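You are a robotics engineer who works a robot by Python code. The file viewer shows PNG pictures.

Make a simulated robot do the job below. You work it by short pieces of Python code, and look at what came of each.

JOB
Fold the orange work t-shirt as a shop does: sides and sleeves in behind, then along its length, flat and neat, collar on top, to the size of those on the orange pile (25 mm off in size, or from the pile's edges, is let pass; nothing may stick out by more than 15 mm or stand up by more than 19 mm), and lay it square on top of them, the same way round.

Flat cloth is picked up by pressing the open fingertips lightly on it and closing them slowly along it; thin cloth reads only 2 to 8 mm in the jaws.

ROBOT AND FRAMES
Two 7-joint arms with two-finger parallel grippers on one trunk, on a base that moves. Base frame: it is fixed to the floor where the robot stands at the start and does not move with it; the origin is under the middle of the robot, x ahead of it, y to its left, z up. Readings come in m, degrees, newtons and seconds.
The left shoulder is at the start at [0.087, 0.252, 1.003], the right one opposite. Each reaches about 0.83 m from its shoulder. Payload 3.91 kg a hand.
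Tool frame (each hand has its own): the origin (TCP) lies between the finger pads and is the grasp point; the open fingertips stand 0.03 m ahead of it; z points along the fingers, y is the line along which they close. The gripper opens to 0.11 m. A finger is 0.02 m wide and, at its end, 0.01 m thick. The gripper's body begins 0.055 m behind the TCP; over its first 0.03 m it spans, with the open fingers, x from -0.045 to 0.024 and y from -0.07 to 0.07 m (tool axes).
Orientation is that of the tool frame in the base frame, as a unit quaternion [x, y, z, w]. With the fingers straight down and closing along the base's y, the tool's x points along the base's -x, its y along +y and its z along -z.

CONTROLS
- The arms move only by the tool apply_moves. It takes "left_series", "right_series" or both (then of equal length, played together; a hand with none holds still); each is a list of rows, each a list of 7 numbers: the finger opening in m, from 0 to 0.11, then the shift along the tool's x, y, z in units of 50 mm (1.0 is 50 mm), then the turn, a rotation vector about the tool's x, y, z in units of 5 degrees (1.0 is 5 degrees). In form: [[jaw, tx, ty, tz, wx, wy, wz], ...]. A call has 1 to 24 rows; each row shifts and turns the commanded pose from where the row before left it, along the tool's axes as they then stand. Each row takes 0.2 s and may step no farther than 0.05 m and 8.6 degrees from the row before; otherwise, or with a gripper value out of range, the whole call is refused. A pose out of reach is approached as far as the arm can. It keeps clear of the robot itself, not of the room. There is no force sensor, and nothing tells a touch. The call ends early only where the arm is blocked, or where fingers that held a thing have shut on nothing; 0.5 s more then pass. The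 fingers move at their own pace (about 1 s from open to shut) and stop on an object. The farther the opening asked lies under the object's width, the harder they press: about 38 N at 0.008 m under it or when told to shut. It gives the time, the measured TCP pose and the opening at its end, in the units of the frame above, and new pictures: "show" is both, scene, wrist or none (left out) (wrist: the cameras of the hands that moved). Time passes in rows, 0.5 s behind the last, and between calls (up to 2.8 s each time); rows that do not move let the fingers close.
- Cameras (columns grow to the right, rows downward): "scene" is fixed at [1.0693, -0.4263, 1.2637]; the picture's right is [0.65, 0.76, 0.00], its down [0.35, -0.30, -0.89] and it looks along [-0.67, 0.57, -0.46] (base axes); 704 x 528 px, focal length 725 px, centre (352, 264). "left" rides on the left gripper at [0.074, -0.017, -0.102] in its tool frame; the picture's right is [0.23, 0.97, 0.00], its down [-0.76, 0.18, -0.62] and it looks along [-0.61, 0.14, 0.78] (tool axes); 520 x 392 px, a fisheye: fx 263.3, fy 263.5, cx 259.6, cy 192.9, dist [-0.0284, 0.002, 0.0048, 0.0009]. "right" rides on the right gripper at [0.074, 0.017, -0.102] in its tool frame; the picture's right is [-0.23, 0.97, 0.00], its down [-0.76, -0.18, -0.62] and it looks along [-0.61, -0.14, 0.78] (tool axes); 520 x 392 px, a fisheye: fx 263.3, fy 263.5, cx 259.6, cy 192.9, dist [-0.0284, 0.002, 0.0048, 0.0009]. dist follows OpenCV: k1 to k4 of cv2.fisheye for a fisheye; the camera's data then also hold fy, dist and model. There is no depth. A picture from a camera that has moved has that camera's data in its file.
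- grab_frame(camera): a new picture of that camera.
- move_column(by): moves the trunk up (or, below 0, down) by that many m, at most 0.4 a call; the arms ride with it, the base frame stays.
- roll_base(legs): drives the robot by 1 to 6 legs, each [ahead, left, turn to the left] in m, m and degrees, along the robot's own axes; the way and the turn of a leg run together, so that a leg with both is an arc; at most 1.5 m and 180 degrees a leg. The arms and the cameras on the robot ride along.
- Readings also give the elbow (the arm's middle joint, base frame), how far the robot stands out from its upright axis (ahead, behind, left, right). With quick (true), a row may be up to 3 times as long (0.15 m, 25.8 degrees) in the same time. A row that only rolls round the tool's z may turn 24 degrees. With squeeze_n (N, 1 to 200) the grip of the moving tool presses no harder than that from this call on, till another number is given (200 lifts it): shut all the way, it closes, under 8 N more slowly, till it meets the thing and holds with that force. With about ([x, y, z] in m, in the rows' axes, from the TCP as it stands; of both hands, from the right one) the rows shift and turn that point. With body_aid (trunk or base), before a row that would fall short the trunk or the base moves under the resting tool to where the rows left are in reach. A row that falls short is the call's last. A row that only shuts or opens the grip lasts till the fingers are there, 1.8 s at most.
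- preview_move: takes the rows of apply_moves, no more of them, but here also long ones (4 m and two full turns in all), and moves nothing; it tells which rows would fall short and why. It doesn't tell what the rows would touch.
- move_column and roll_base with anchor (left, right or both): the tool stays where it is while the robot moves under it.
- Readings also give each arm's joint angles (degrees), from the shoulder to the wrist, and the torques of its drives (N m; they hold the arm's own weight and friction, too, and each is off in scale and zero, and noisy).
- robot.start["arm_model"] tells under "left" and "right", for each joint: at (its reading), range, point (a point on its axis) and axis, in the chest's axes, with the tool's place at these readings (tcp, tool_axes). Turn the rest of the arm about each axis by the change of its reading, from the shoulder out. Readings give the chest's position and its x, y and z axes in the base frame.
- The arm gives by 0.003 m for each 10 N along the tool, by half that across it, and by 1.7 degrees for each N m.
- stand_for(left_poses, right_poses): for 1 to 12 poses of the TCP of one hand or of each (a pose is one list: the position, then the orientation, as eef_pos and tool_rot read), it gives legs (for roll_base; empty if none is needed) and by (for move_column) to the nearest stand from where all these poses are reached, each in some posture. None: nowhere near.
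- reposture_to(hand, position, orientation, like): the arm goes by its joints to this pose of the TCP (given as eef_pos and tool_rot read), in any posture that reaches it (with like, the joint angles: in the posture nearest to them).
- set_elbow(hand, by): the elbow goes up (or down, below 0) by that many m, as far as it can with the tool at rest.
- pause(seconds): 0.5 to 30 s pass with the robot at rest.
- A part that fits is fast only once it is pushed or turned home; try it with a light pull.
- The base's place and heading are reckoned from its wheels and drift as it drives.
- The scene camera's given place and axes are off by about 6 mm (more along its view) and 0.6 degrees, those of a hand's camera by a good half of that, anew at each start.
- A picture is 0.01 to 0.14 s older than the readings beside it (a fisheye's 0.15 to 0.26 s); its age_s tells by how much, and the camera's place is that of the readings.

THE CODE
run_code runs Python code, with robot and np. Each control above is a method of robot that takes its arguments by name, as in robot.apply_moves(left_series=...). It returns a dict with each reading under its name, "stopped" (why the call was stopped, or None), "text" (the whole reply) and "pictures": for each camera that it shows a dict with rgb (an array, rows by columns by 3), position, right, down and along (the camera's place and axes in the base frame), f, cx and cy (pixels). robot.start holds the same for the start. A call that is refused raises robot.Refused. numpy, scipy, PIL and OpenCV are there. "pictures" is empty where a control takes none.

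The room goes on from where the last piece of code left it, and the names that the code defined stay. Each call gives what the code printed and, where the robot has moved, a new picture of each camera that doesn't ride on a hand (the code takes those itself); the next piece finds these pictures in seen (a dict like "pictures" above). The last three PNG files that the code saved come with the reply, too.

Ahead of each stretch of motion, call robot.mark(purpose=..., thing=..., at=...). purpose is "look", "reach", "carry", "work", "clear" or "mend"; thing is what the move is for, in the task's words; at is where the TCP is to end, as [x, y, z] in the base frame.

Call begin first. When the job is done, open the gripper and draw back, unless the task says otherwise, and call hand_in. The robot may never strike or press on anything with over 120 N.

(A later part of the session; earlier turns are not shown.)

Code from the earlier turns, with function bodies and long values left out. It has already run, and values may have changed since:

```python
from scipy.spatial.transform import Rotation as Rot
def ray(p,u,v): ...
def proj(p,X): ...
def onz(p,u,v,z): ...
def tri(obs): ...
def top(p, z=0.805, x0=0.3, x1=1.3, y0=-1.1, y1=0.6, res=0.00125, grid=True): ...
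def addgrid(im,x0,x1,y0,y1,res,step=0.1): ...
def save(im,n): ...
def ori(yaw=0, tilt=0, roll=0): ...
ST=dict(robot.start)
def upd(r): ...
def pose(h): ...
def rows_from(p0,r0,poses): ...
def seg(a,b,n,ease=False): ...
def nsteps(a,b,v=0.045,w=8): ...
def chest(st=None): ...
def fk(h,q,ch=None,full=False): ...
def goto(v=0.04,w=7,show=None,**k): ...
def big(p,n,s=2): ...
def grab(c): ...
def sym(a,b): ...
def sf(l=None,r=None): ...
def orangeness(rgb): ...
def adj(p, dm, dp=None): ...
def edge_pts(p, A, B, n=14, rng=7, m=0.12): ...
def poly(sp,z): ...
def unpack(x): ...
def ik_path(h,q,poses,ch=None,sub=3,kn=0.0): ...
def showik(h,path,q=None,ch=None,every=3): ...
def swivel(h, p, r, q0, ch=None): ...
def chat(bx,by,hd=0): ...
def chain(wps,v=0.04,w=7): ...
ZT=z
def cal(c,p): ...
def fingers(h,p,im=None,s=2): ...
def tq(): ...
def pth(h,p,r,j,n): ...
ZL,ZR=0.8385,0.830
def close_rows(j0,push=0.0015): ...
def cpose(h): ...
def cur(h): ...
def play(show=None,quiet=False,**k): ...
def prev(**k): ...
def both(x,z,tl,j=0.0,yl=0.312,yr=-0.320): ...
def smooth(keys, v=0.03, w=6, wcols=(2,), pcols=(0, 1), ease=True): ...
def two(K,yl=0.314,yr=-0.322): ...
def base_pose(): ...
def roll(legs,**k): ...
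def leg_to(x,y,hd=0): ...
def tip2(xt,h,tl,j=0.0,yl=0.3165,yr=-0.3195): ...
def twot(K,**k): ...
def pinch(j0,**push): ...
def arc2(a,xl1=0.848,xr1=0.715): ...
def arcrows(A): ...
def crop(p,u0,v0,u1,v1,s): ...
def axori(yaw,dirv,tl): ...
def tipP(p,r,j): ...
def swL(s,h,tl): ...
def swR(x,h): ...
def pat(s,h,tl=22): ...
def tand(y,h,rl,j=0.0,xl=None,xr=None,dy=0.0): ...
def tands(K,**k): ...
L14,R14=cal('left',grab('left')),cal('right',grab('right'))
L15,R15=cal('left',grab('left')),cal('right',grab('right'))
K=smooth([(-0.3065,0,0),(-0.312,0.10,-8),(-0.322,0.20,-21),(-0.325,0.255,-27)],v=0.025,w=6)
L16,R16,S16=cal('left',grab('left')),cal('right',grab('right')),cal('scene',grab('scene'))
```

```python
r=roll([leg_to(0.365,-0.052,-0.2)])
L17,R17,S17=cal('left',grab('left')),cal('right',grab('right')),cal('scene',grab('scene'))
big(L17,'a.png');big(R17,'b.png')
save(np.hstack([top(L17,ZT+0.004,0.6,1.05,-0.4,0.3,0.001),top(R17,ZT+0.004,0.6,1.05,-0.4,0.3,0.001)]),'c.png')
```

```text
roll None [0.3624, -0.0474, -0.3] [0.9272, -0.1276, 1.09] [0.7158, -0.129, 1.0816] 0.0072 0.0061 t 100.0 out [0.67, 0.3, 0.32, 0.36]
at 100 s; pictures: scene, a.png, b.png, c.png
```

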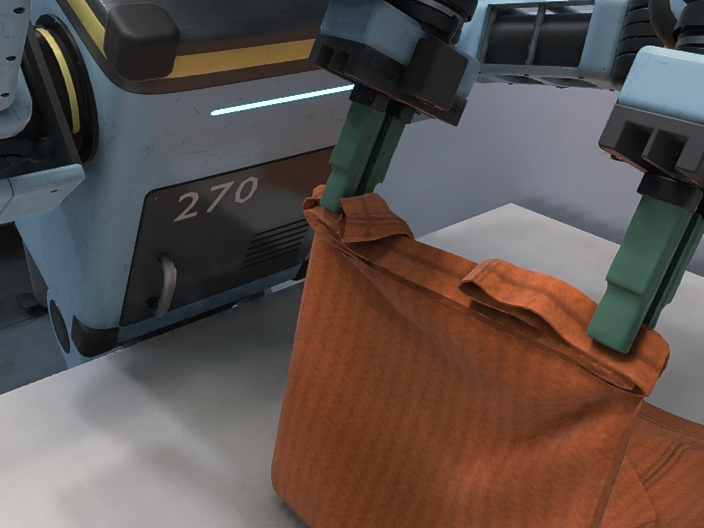

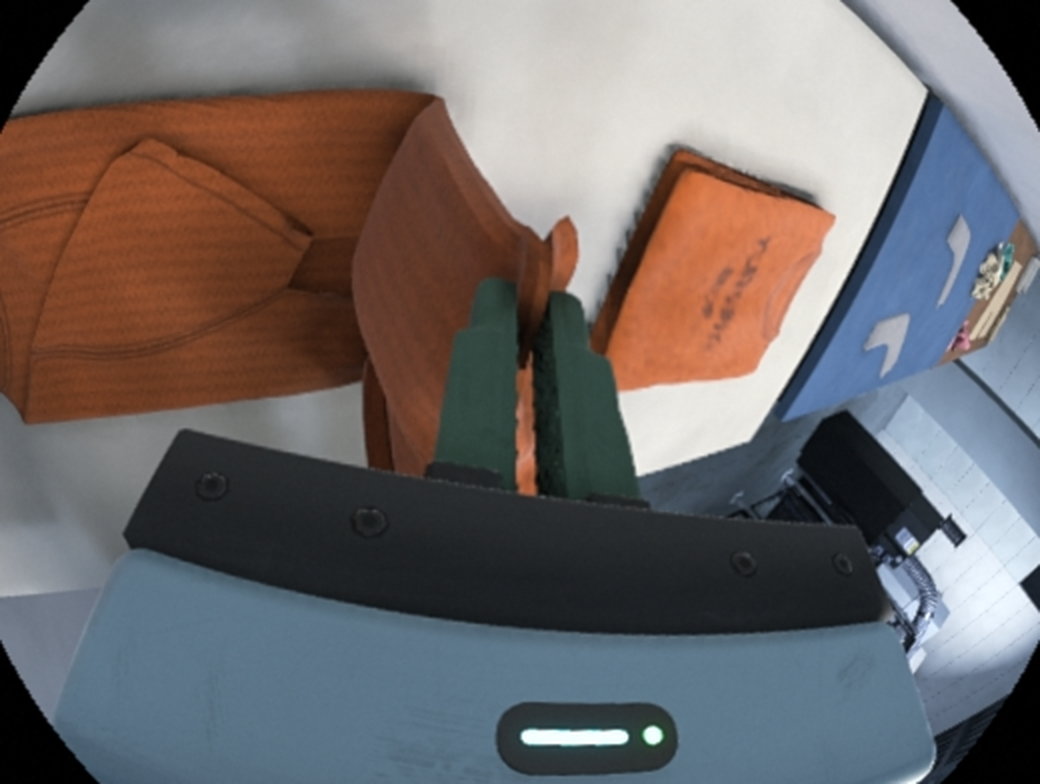

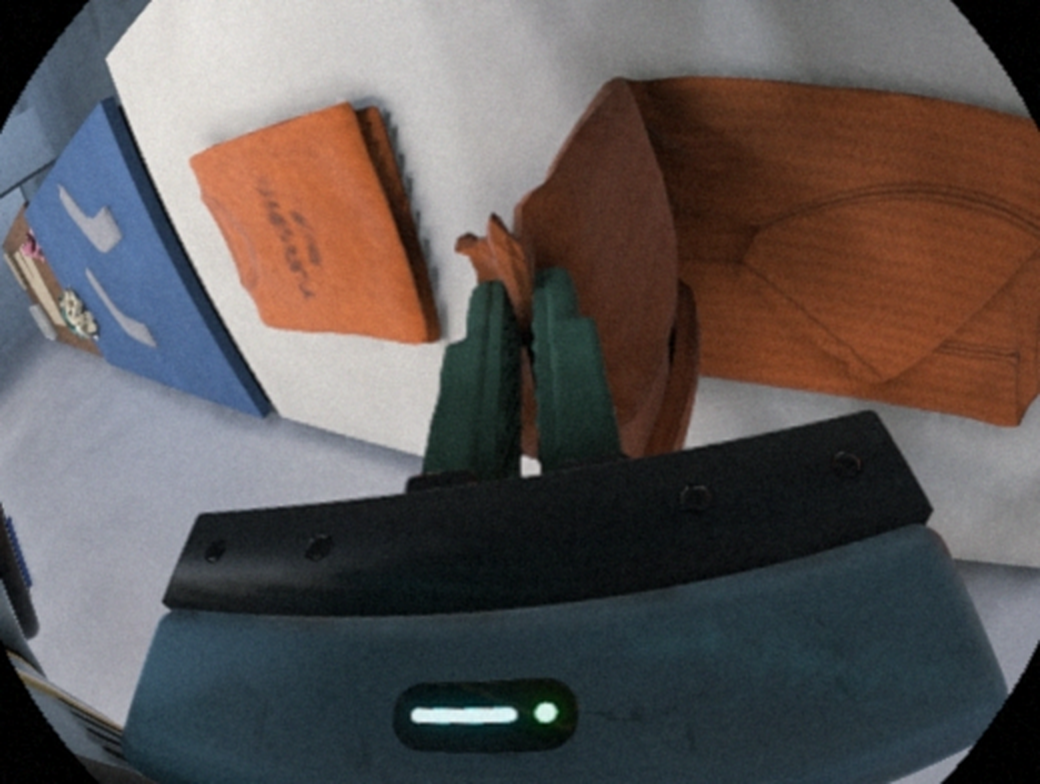

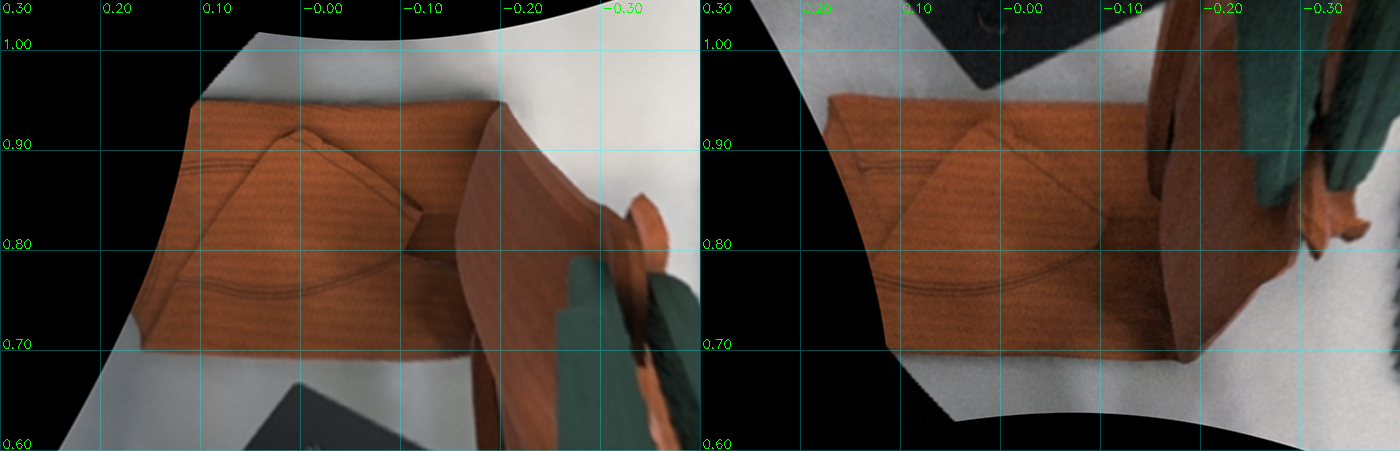

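```python
K=smooth([(-0.141,0.255,-27),(-0.10,0.232,-25),(-0.04,0.18,-20),(0.032,0.10,-12),(0.074,0.045,-7),(0.086,0.028,-5)],v=0.022,w=6)
a=tands(K,xl=0.9275,xr=0.7160,dy=0.001)
rp=prev(**a)
if 'every row' in rp['text']:
    r=play(**a)
    L18,R18,S18=cal('left',grab('left')),cal('right',grab('right')),cal('scene',grab('scene'))
    big(L18,'a.png');big(R18,'b.png')
    save(np.hstack([top(L18,ZT+0.010,0.62,1.02,-0.25,0.25,0.0008),top(R18,ZT+0.010,0.62,1.02,-0.25,0.25,0.0008)]),'c.png')
```

```text
every row is in reach
left at [0.9275 0.0885 0.8666] err mm [ 0.  -0.1  0.2] rot err 0.1 open 0.0072 q [110.9, 30.2, -83.6, 87.3, -95.2, 87.4, 56.6] elbow [0.7338, 0.3451, 1.0522]
right at [0.7152 0.0881 0.8582] err mm [-0.8  0.5  0.3] rot err 0.3 open 0.0061 q [125.2, -13.7, -102.7, 89.9, -83.8, 81.2, -77.8] elbow [0.7488, -0.1929, 1.1179]
t 104.1 chest [0.4166, -0.0481, 1.1065] []
at 106 s; pictures: scene, a.png, b.png, c.png
```

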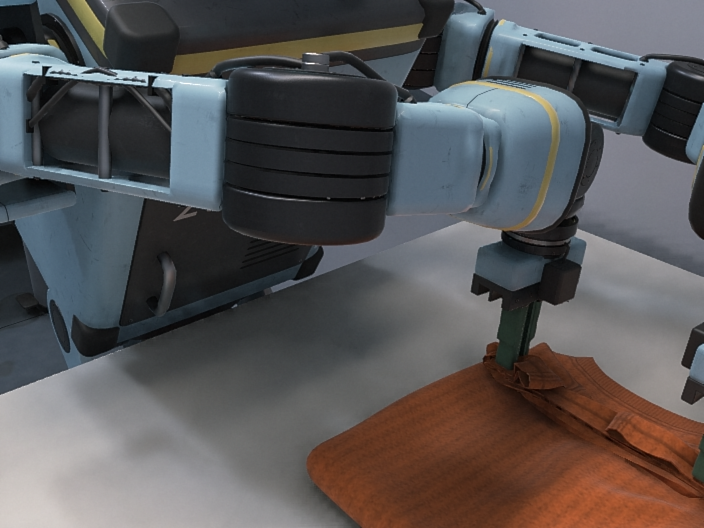

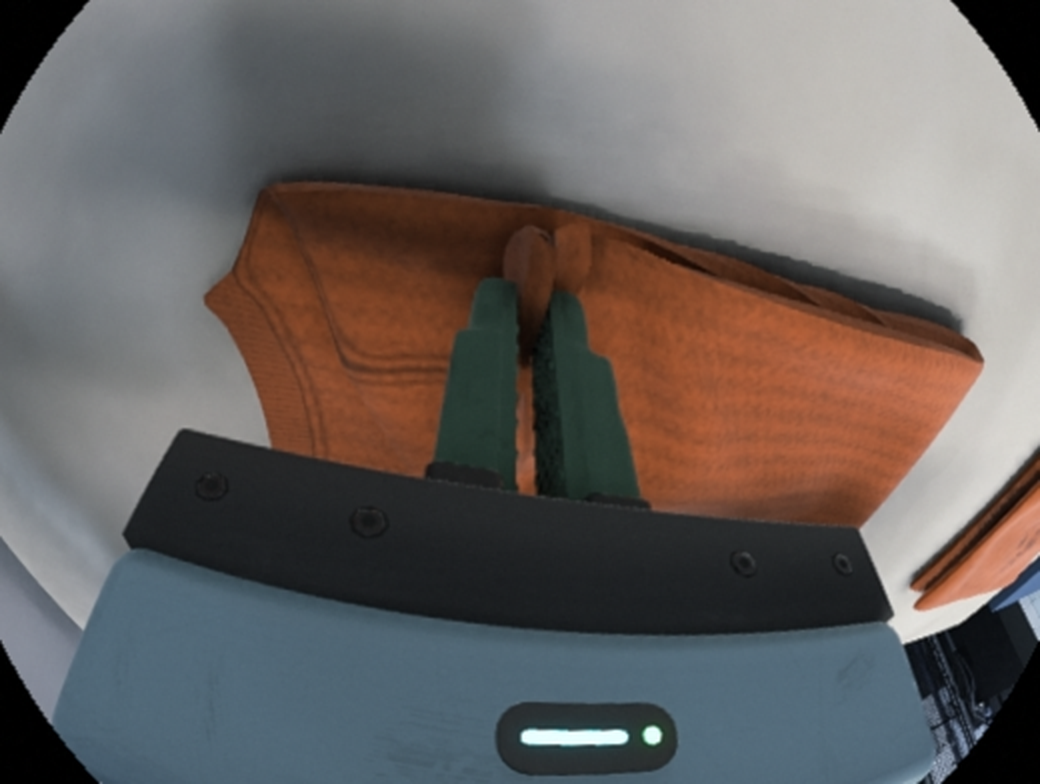

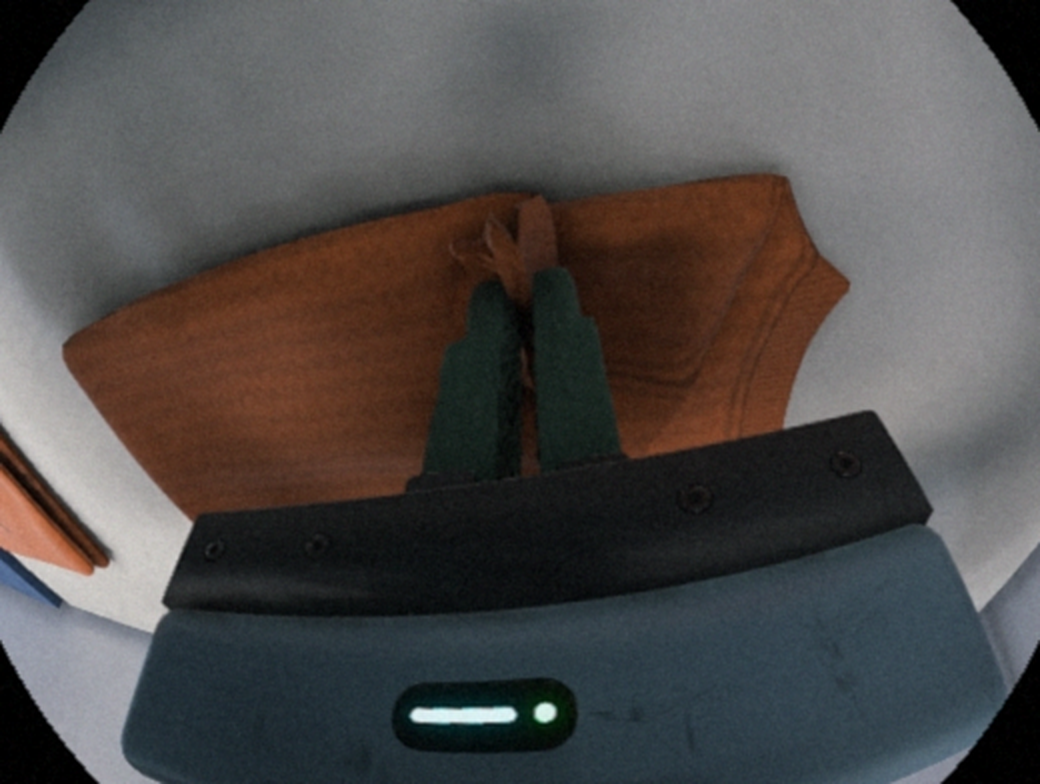

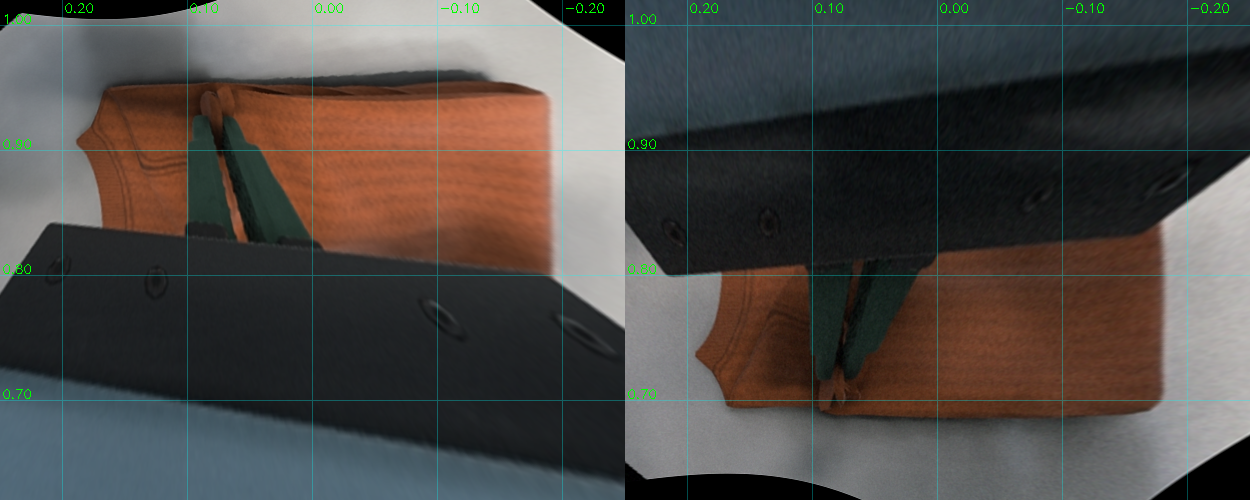

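```python
save(crop(S18,280,320,704,528,3),'a.png')
print('neck',onz(S18,592,358,ZT+.002),onz(R18,425,143,ZT+.002),onz(L18,102,149,ZT+.002))
R18s=dict(R18);R18s['position']=R18['position']+(onz(S18,592,358,ZT+.002)-onz(R18,425,143,ZT+.002))
print('fold corner',tri([(S18,309,458),(R18s,32,174)]))
for z in(0.01,0.02,0.03): print(z,onz(S18,309,458,ZT+z),onz(R18,32,174,ZT+z),onz(L18,491,181,ZT+z))
```

```text
neck [0.74562412 0.20176364 0.80556326] [0.74226531 0.19917375 0.80556326] [0.90226831 0.19297216 0.80556326]
fold corner (array([ 0.693 , -0.1471,  0.8247]), array([0.0015, 0.0015]))
0.01 [ 0.68147936 -0.13998106  0.81356326] [ 0.69449579 -0.16902614  0.81356326] [ 0.94496302 -0.18424593  0.81356326]
0.02 [ 0.69016719 -0.14644308  0.82356326] [ 0.69099669 -0.15003167  0.82356326] [ 0.94881665 -0.16386884  0.82356326]
0.03 [ 0.69885503 -0.1529051   0.83356326] [ 0.6874976  -0.13103719  0.83356326] [ 0.95267028 -0.14349175  0.83356326]
at 106 s; pictures: a.png
```

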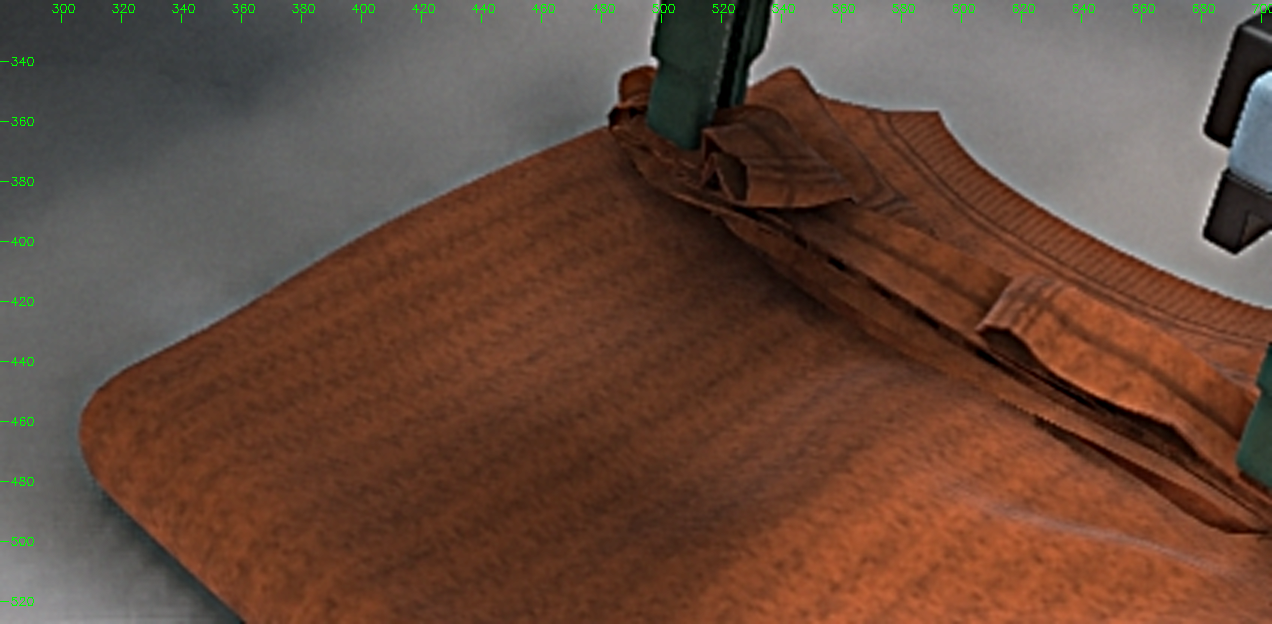

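```python
K=[(0.089,0.024,-5,0.0),(0.090,0.022,-4,0.03),(0.090,0.022,-2,0.06),(0.090,0.022,0,0.08)]
r=play(**tands(K,xl=0.9275,xr=0.7160,dy=0.002))
L19,R19,S19=cal('left',grab('left')),cal('right',grab('right')),cal('scene',grab('scene'))
big(L19,'a.png');big(R19,'b.png');save(crop(S19,400,320,704,528,4),'c.png')
```

```text
left at [0.9273 0.0903 0.8602] err mm [-0.2  0.3 -0.3] rot err 0.2 open 0.0802 q [111.7, 28.4, -85.7, 86.5, -97.4, 89.8, 58.0] elbow [0.7388, 0.335, 1.0551]
right at [0.7158 0.0906 0.8524] err mm [-0.2  0.6  0.4] rot err 0.4 open 0.0802 q [122.5, -10.9, -101.3, 92.7, -88.1, 78.2, -77.2] elbow [0.7549, -0.209, 1.1051]
t 110.1 chest [0.4163, -0.0482, 1.1067] []
at 112 s; pictures: scene, a.png, b.png, c.png
```

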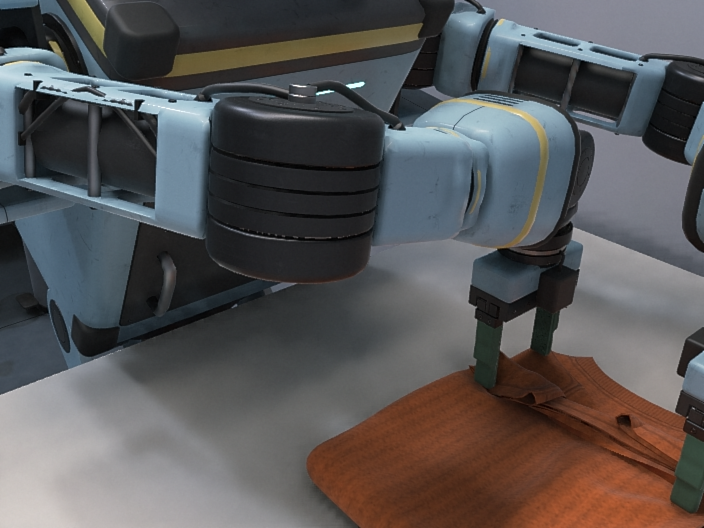

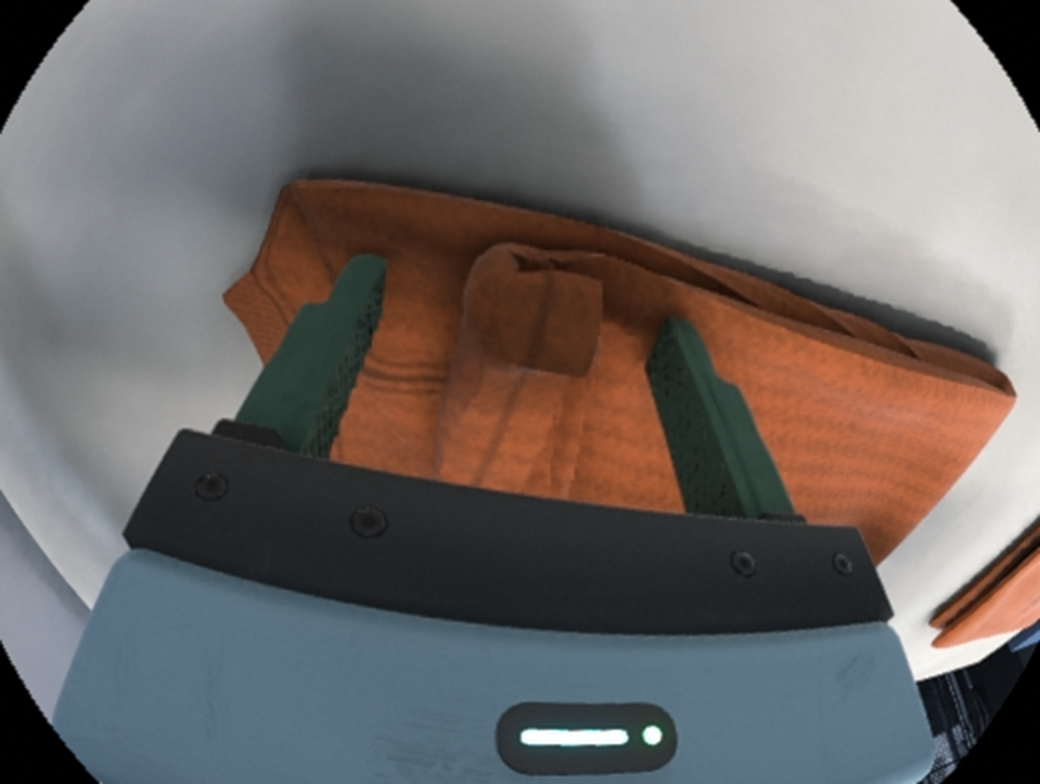

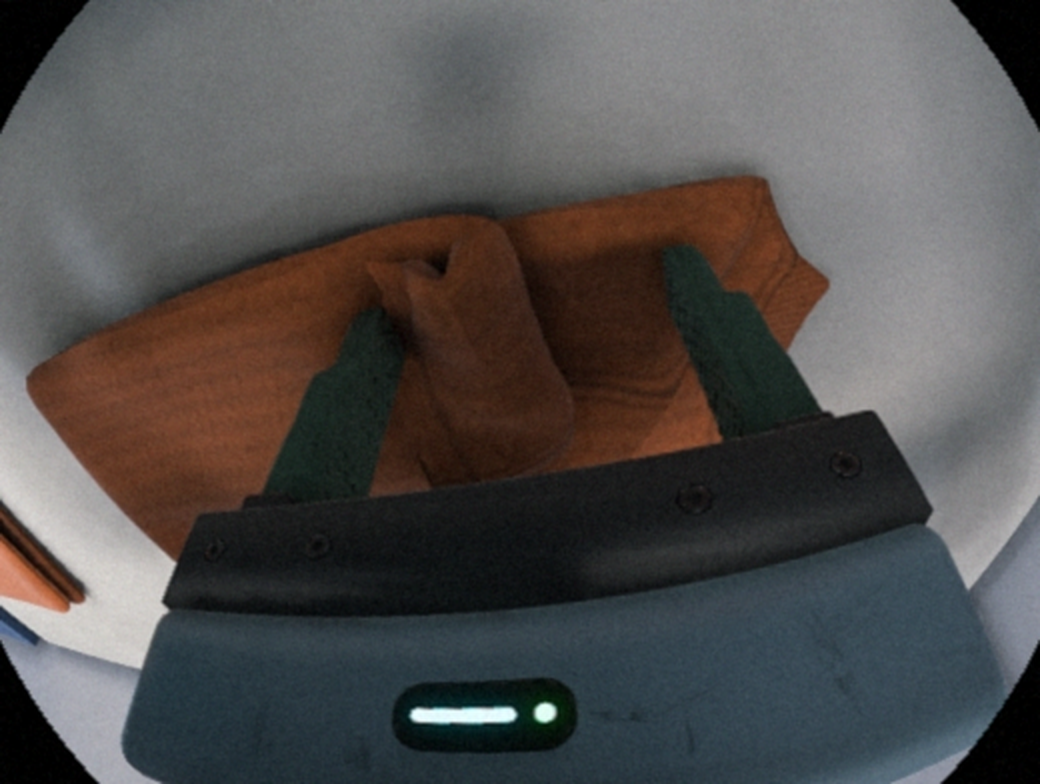

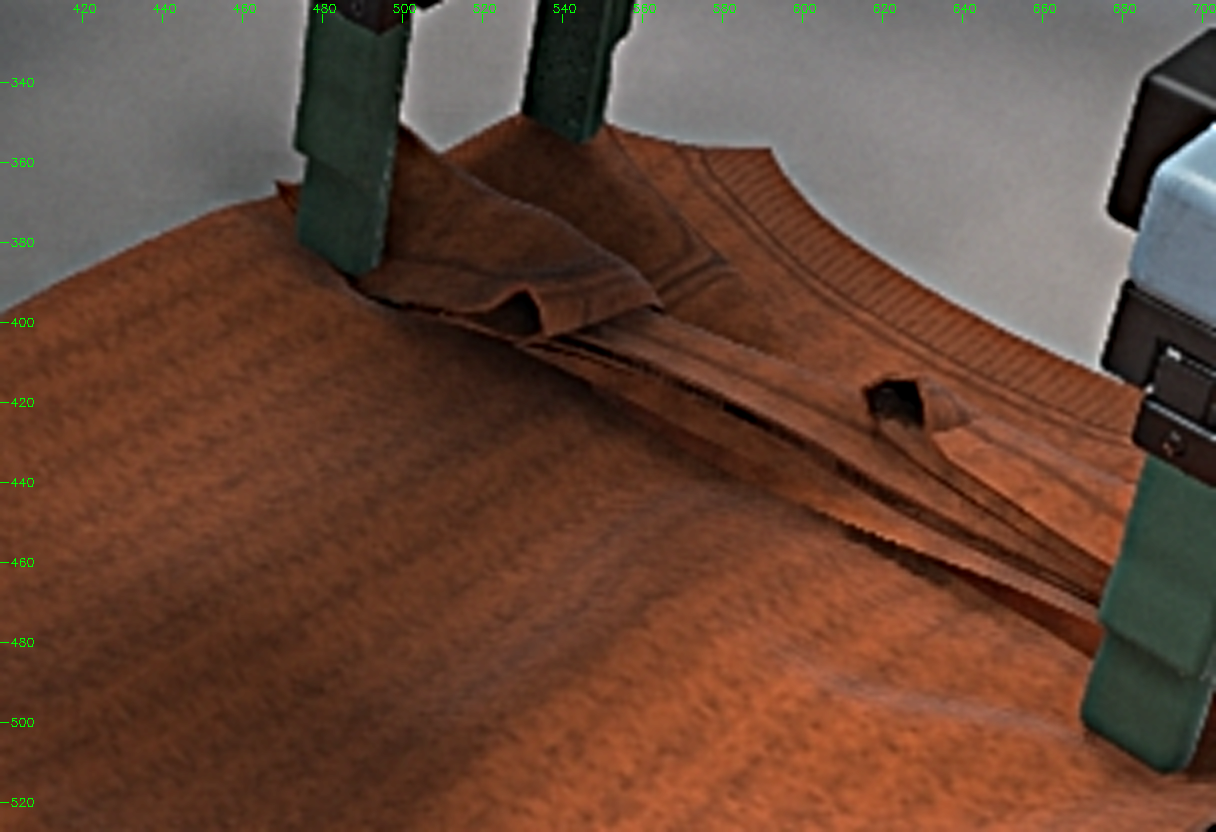

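```python
K=[(0.089,0.018,0,0.08),(0.098,0.016,0,0.08),(0.111,0.016,0,0.08),(0.125,0.016,0,0.08),(0.139,0.015,0,0.08),(0.153,0.015,2,0.08),(0.167,0.015,4,0.08),(0.181,0.015,6,0.08),(0.192,0.018,7,0.08),(0.194,0.032,7,0.08),(0.182,0.052,6,0.08),(0.160,0.064,3,0.08),(0.138,0.066,0,0.08)]
a=tands(K,xl=0.924,xr=0.719,dy=0.002)
rp=prev(**a)
if 'every row' in rp['text']:
    robot.mark(purpose='work',thing='orange t-shirt: brush the rolled hem flat',at=[0.924,0.19,0.855])
    r=play(**a)
    L20,R20,S20=cal('left',grab('left')),cal('right',grab('right')),cal('scene',grab('scene'))
    big(L20,'a.png');big(R20,'b.png');save(crop(S20,400,320,704,528,4),'c.png')
```

```text
right hand would fall short: row 5, 6, 7, 8, 9, 10 (row 5: the arm would meet the robot's body; short by 0.006 m and 0.0 degrees; the last pose is in reach with the trunk moved by 0.05 m; with body_aid the robot looks for a place from which the rows are in reach)
at 115 s; pictures: scene
```

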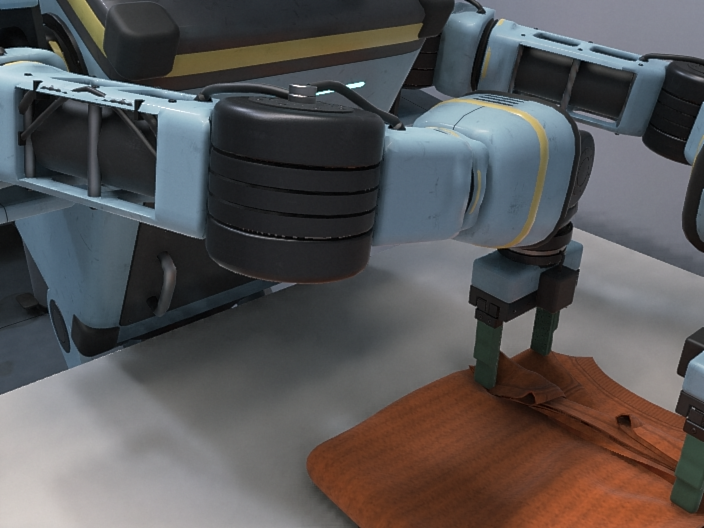

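```python
robot.mark(purpose='work',thing='orange t-shirt: brush the rolled hem flat',at=[0.924,0.19,0.855])
K=[(0.089,0.018,0,0.08),(0.097,0.016,0,0.08),(0.108,0.016,0,0.08),(0.120,0.0155,0,0.08)]
r=play(**tands(K,xl=0.924,xr=0.719,dy=0.002))
r=roll([leg_to(0.360,0.010,-0.3)]);print(ST['left_elbow'])
L20,R20,S20=cal('left',grab('left')),cal('right',grab('right')),cal('scene',grab('scene'))
big(L20,'a.png');big(R20,'b.png');save(crop(S20,400,320,704,528,4),'c.png')
```

```text
left at [0.9237 0.1198 0.8541] err mm [-0.3 -0.2  0.1] rot err 0.3 open 0.0802 q [110.8, 32.8, -85.7, 89.0, -97.8, 89.1, 56.1] elbow [0.7271, 0.359, 1.052]
right at [0.7183 0.1207 0.8459] err mm [-0.7  0.7  0.4] rot err 0.6 open 0.0802 q [116.5, -15.4, -97.6, 85.0, -92.7, 83.3, -79.7] elbow [0.7462, -0.184, 1.074]
t 117.5 chest [0.4162, -0.0479, 1.1072] []
roll None [0.3609, 0.0082, -0.0] [0.9206, 0.1777, 0.854] [0.7151, 0.178, 0.8459] 0.0802 0.0802 t 119.3 out [0.66, 0.3, 0.48, 0.32]
[0.724, 0.4161, 1.052]
at 119 s; pictures: scene, a.png, b.png, c.png
```

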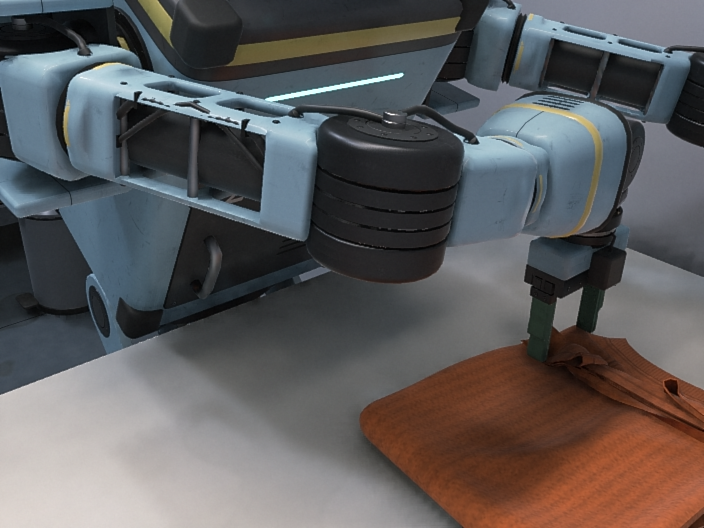

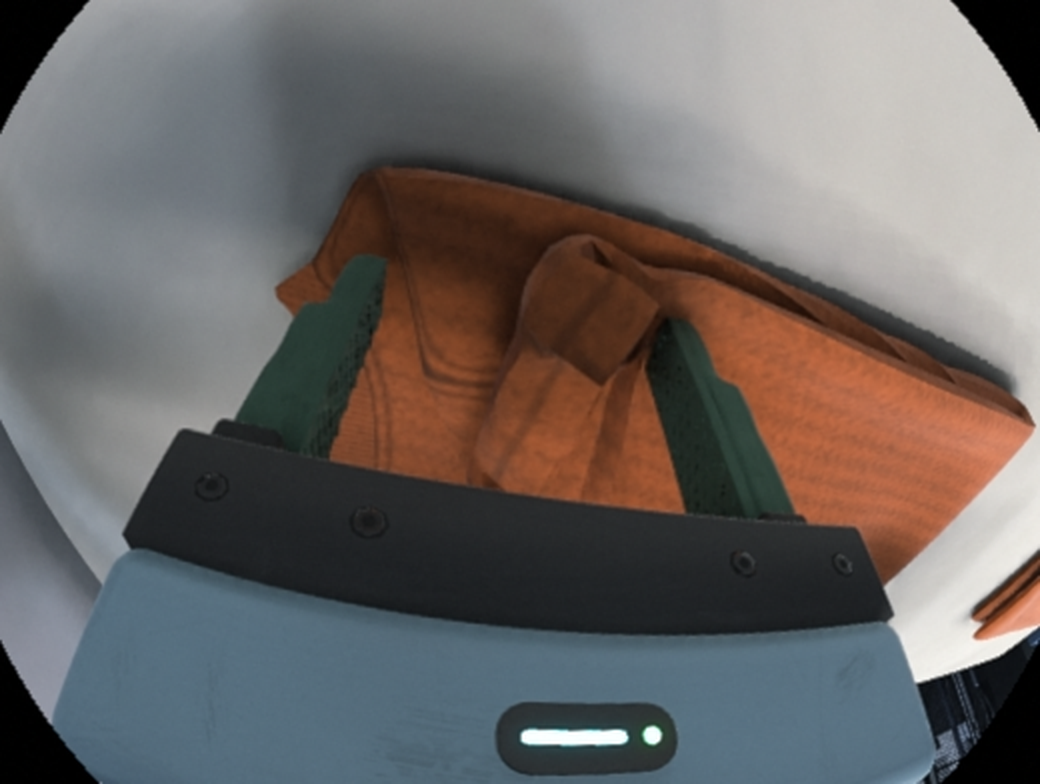

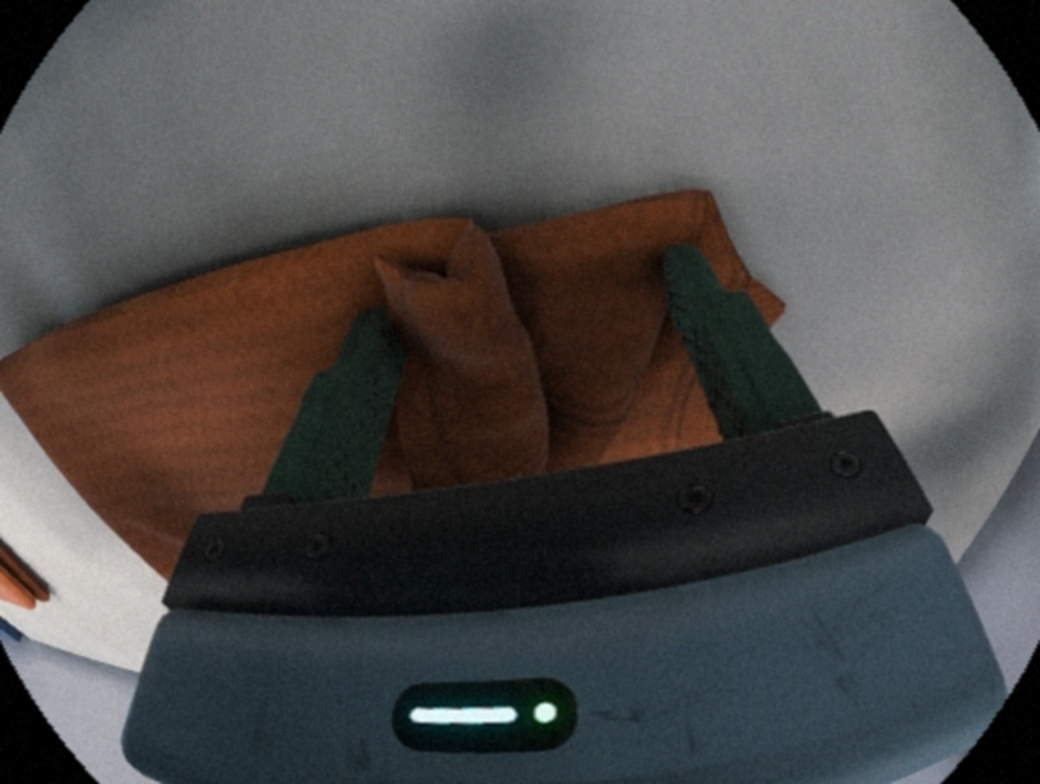

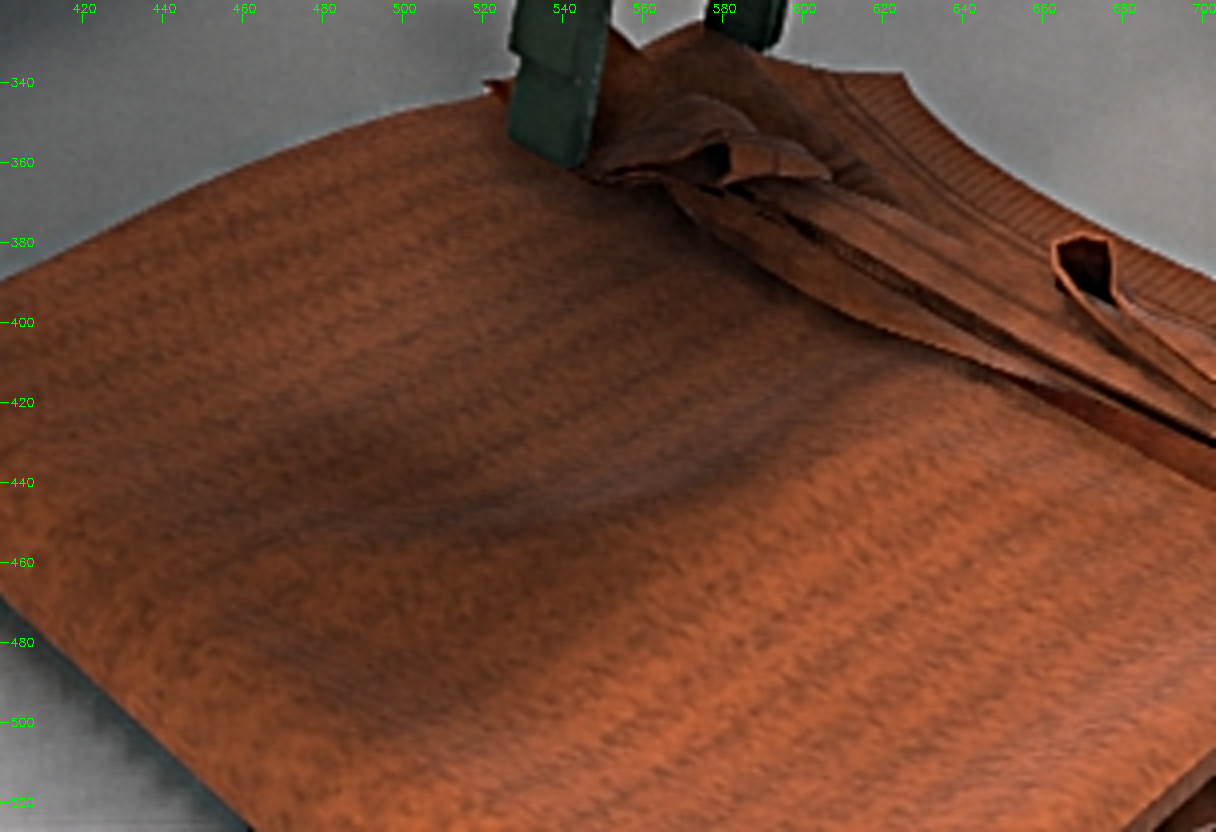

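```python
print('neck',onz(S20,625,338,ZT+.002),onz(R20,392,155,ZT+.002),onz(L20,138,145,ZT+.002))
for z in(0.02,): print(z,onz(S20,361,415,ZT+z),onz(R20,0,181,ZT+z),onz(L20,517,212,ZT+z))
save(np.hstack([top(L20,ZT+0.015,0.62,1.02,-0.15,0.32,0.0007),top(R20,ZT+0.015,0.62,1.02,-0.15,0.32,0.0007)]),'a.png')
save(np.hstack([crop(L20,200,90,380,260,4),crop((dict(R20,rgb=np.clip(R20['rgb']*1.6,0,255).astype(np.uint8))),140,90,320,260,4)]),'b.png')
save(top(S20,ZT+0.02,0.62,1.02,-0.15,0.32,0.0005),'c.png')
tq()
```

```text
neck [0.74665438 0.26652497 0.80556326] [0.74455565 0.26379548 0.80556326] [0.90546331 0.25512063 0.80556326]
0.02 [ 0.67511154 -0.07409047  0.82356326] [ 0.67363576 -0.06634472  0.82356326] [ 0.9342771  -0.10744815  0.82356326]
tq L [18.06, 1.38, 8.43, 0.48, -0.1, 0.15, 0.03] R [13.79, -0.9, 7.53, 0.8, -0.01, 0.05, 0.15]
at 119 s; pictures: a.png, b.png, c.png
```

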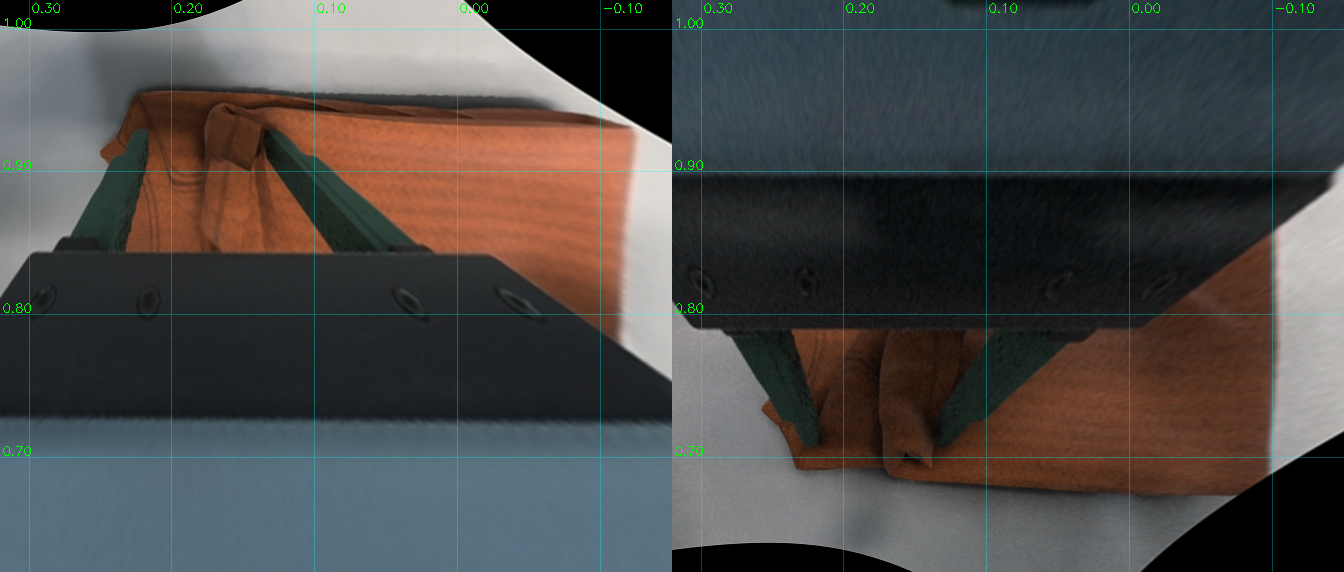

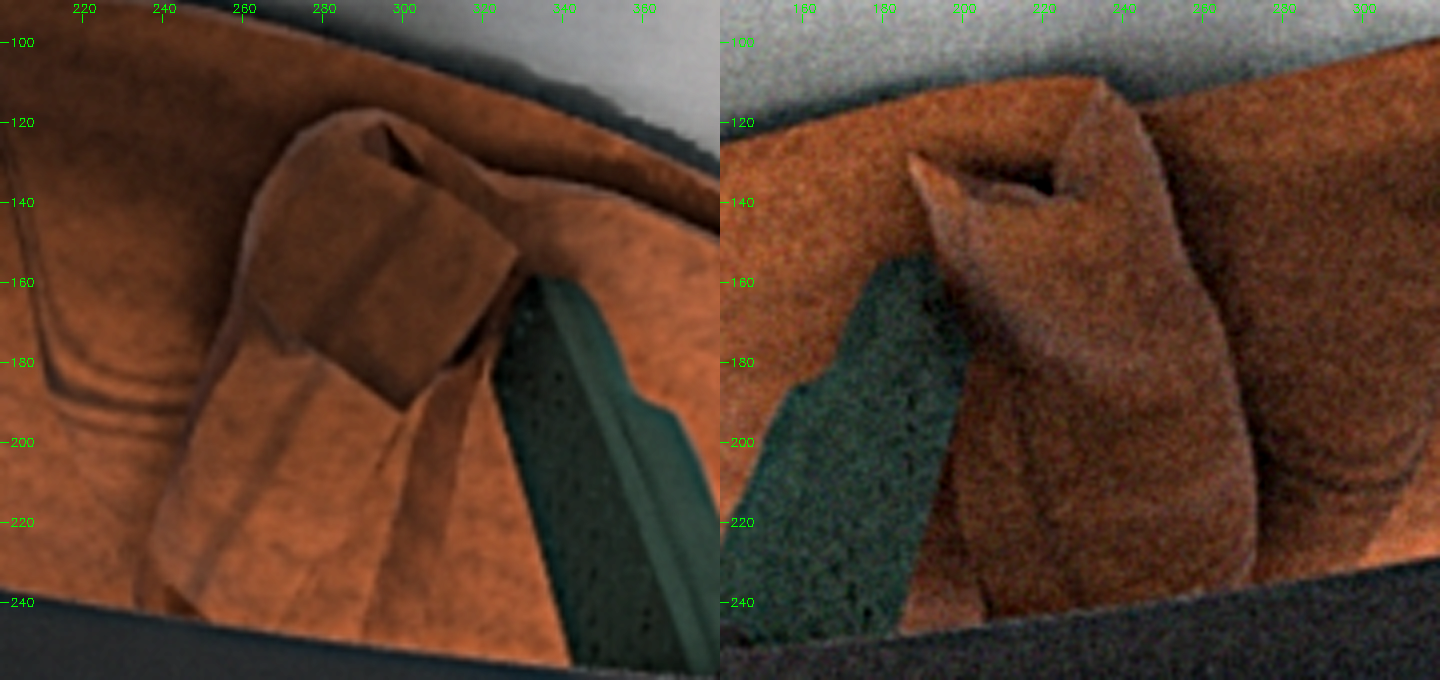

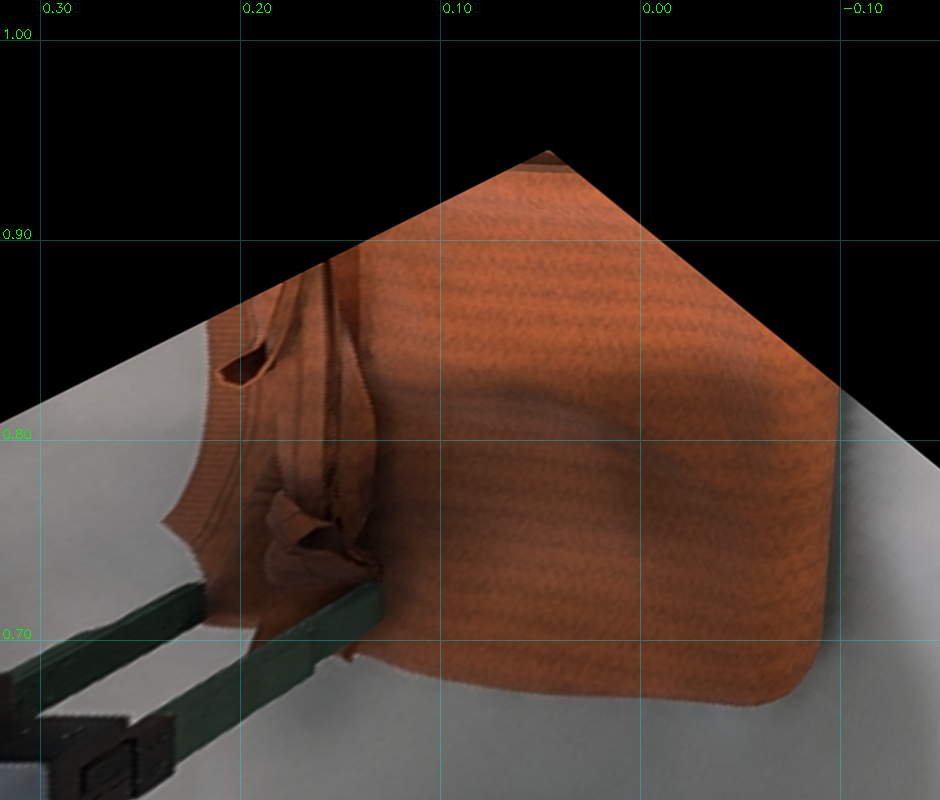

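```python
def shifted(p,d): q=dict(p);q['position']=p['position']+d;return q
R20s=shifted(R20,onz(S20,625,338,ZT+.002)-onz(R20,392,155,ZT+.002))
print('lip tip',tri([(S20,520.5,340),(R20s,187,128)]))
print('shoulder corner',tri([(S20,575,325),(R20s,353,96)]))
# finger tips in the scene for the height datum
save(fingers('right',S20,s=3)[900:1300,1400:2000],'a.png')
t,rq=pose('right');print(t+rq.apply([0,0,0.03]))
print('L lip corner rays');
for z in(0.015,0.025,0.035,0.045): print(z,onz(L20,329,154,ZT+z),onz(L20,300,192,ZT+z))
# motion stereo of the untouched first look: L18 vs L19 too short; use S19/R19
R19s=shifted(R19,onz(S19,592,358,ZT+.002)-onz(R19,414.5,142,ZT+.002))
print('lip tip before',tri([(S19,469,365),(R19s,184,131)]))
```

```text
lip tip (array([0.6909, 0.1438, 0.8248]), array([0.0009, 0.0009]))
shoulder corner (array([0.6979, 0.2376, 0.8104]), array([0., 0.]))
[0.71510048 0.17788    0.81590024]
L lip corner rays
0.015 [0.93132575 0.13744452 0.81856326] [0.90055662 0.14552846 0.81856326]
0.025 [0.93610624 0.14185289 0.82856326] [0.90768693 0.14931946 0.82856326]
0.035 [0.94088672 0.14626126 0.83856326] [0.91481723 0.15311046 0.83856326]
0.045 [0.94566721 0.15066962 0.84856326] [0.92194754 0.15690146 0.84856326]
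lip tip before (array([0.694 , 0.0555, 0.8329]), array([0.001, 0.001]))
at 119 s; pictures: a.png
```

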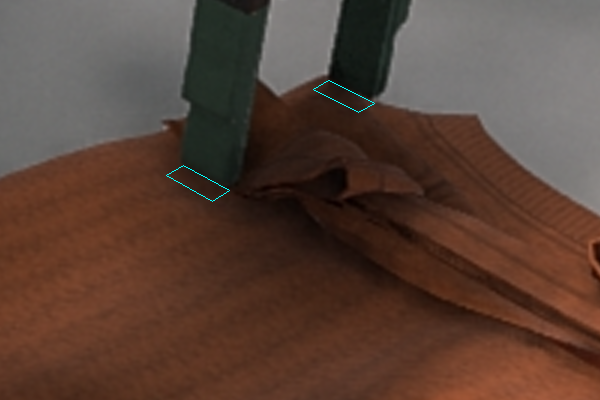

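```python
def brush(ye,h,rl,j=0.08,xl=0.921,xr=0.7155):
    out=[]
    for yw,x,z0 in[(180,xl,ZL),(0,xr,ZR)]:
        r_=ori(yw,0,rl); ax=Rot.from_euler('x',rl,degrees=True).apply([0,1,0])
        out.append(tipP(np.array([x,ye,z0-0.03+h])+ax*j/2,r_,j))
    return out
E=[(0.140,0.021),(0.144,0.027),(0.152,0.032),(0.163,0.034),(0.176,0.034),(0.189,0.033),(0.202,0.031),(0.215,0.028),(0.227,0.028),(0.236,0.040)]
B=[brush(y,h,np.degrees(np.arcsin((y-0.138)/0.22))*1.05) for y,h in E]
a=dict(left=[b[0] for b in B],right=[b[1] for b in B])
rp=prev(**a)
if 'every row' in rp['text']:
    robot.mark(purpose='mend',thing='orange t-shirt: unroll the hem',at=[0.921,0.26,0.89])
    r=play(**a)
    L21,R21,S21=cal('left',grab('left')),cal('right',grab('right')),cal('scene',grab('scene'))
    big(L21,'a.png');big(R21,'b.png');save(crop(S21,400,300,704,528,4),'c.png');print(ST['stands out'])
```

```text
every row is in reach
left at [0.921  0.2573 0.8933] err mm [ 0.  -0.1 -0.4] rot err 0.3 open 0.0802 q [123.7, 31.2, -101.3, 88.9, -101.6, 103.9, 56.4] elbow [0.7311, 0.4079, 1.1099]
right at [0.7162 0.2571 0.8856] err mm [ 0.7 -0.3  0.4] rot err 0.3 open 0.0802 q [112.3, -13.2, -90.7, 87.8, -103.2, 63.7, -77.7] elbow [0.7449, -0.138, 1.0542]
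t 121.9 chest [0.4137, 0.0093, 1.1067] []
[0.66, 0.3, 0.47, 0.32]
at 122 s; pictures: scene, a.png, b.png, c.png
```

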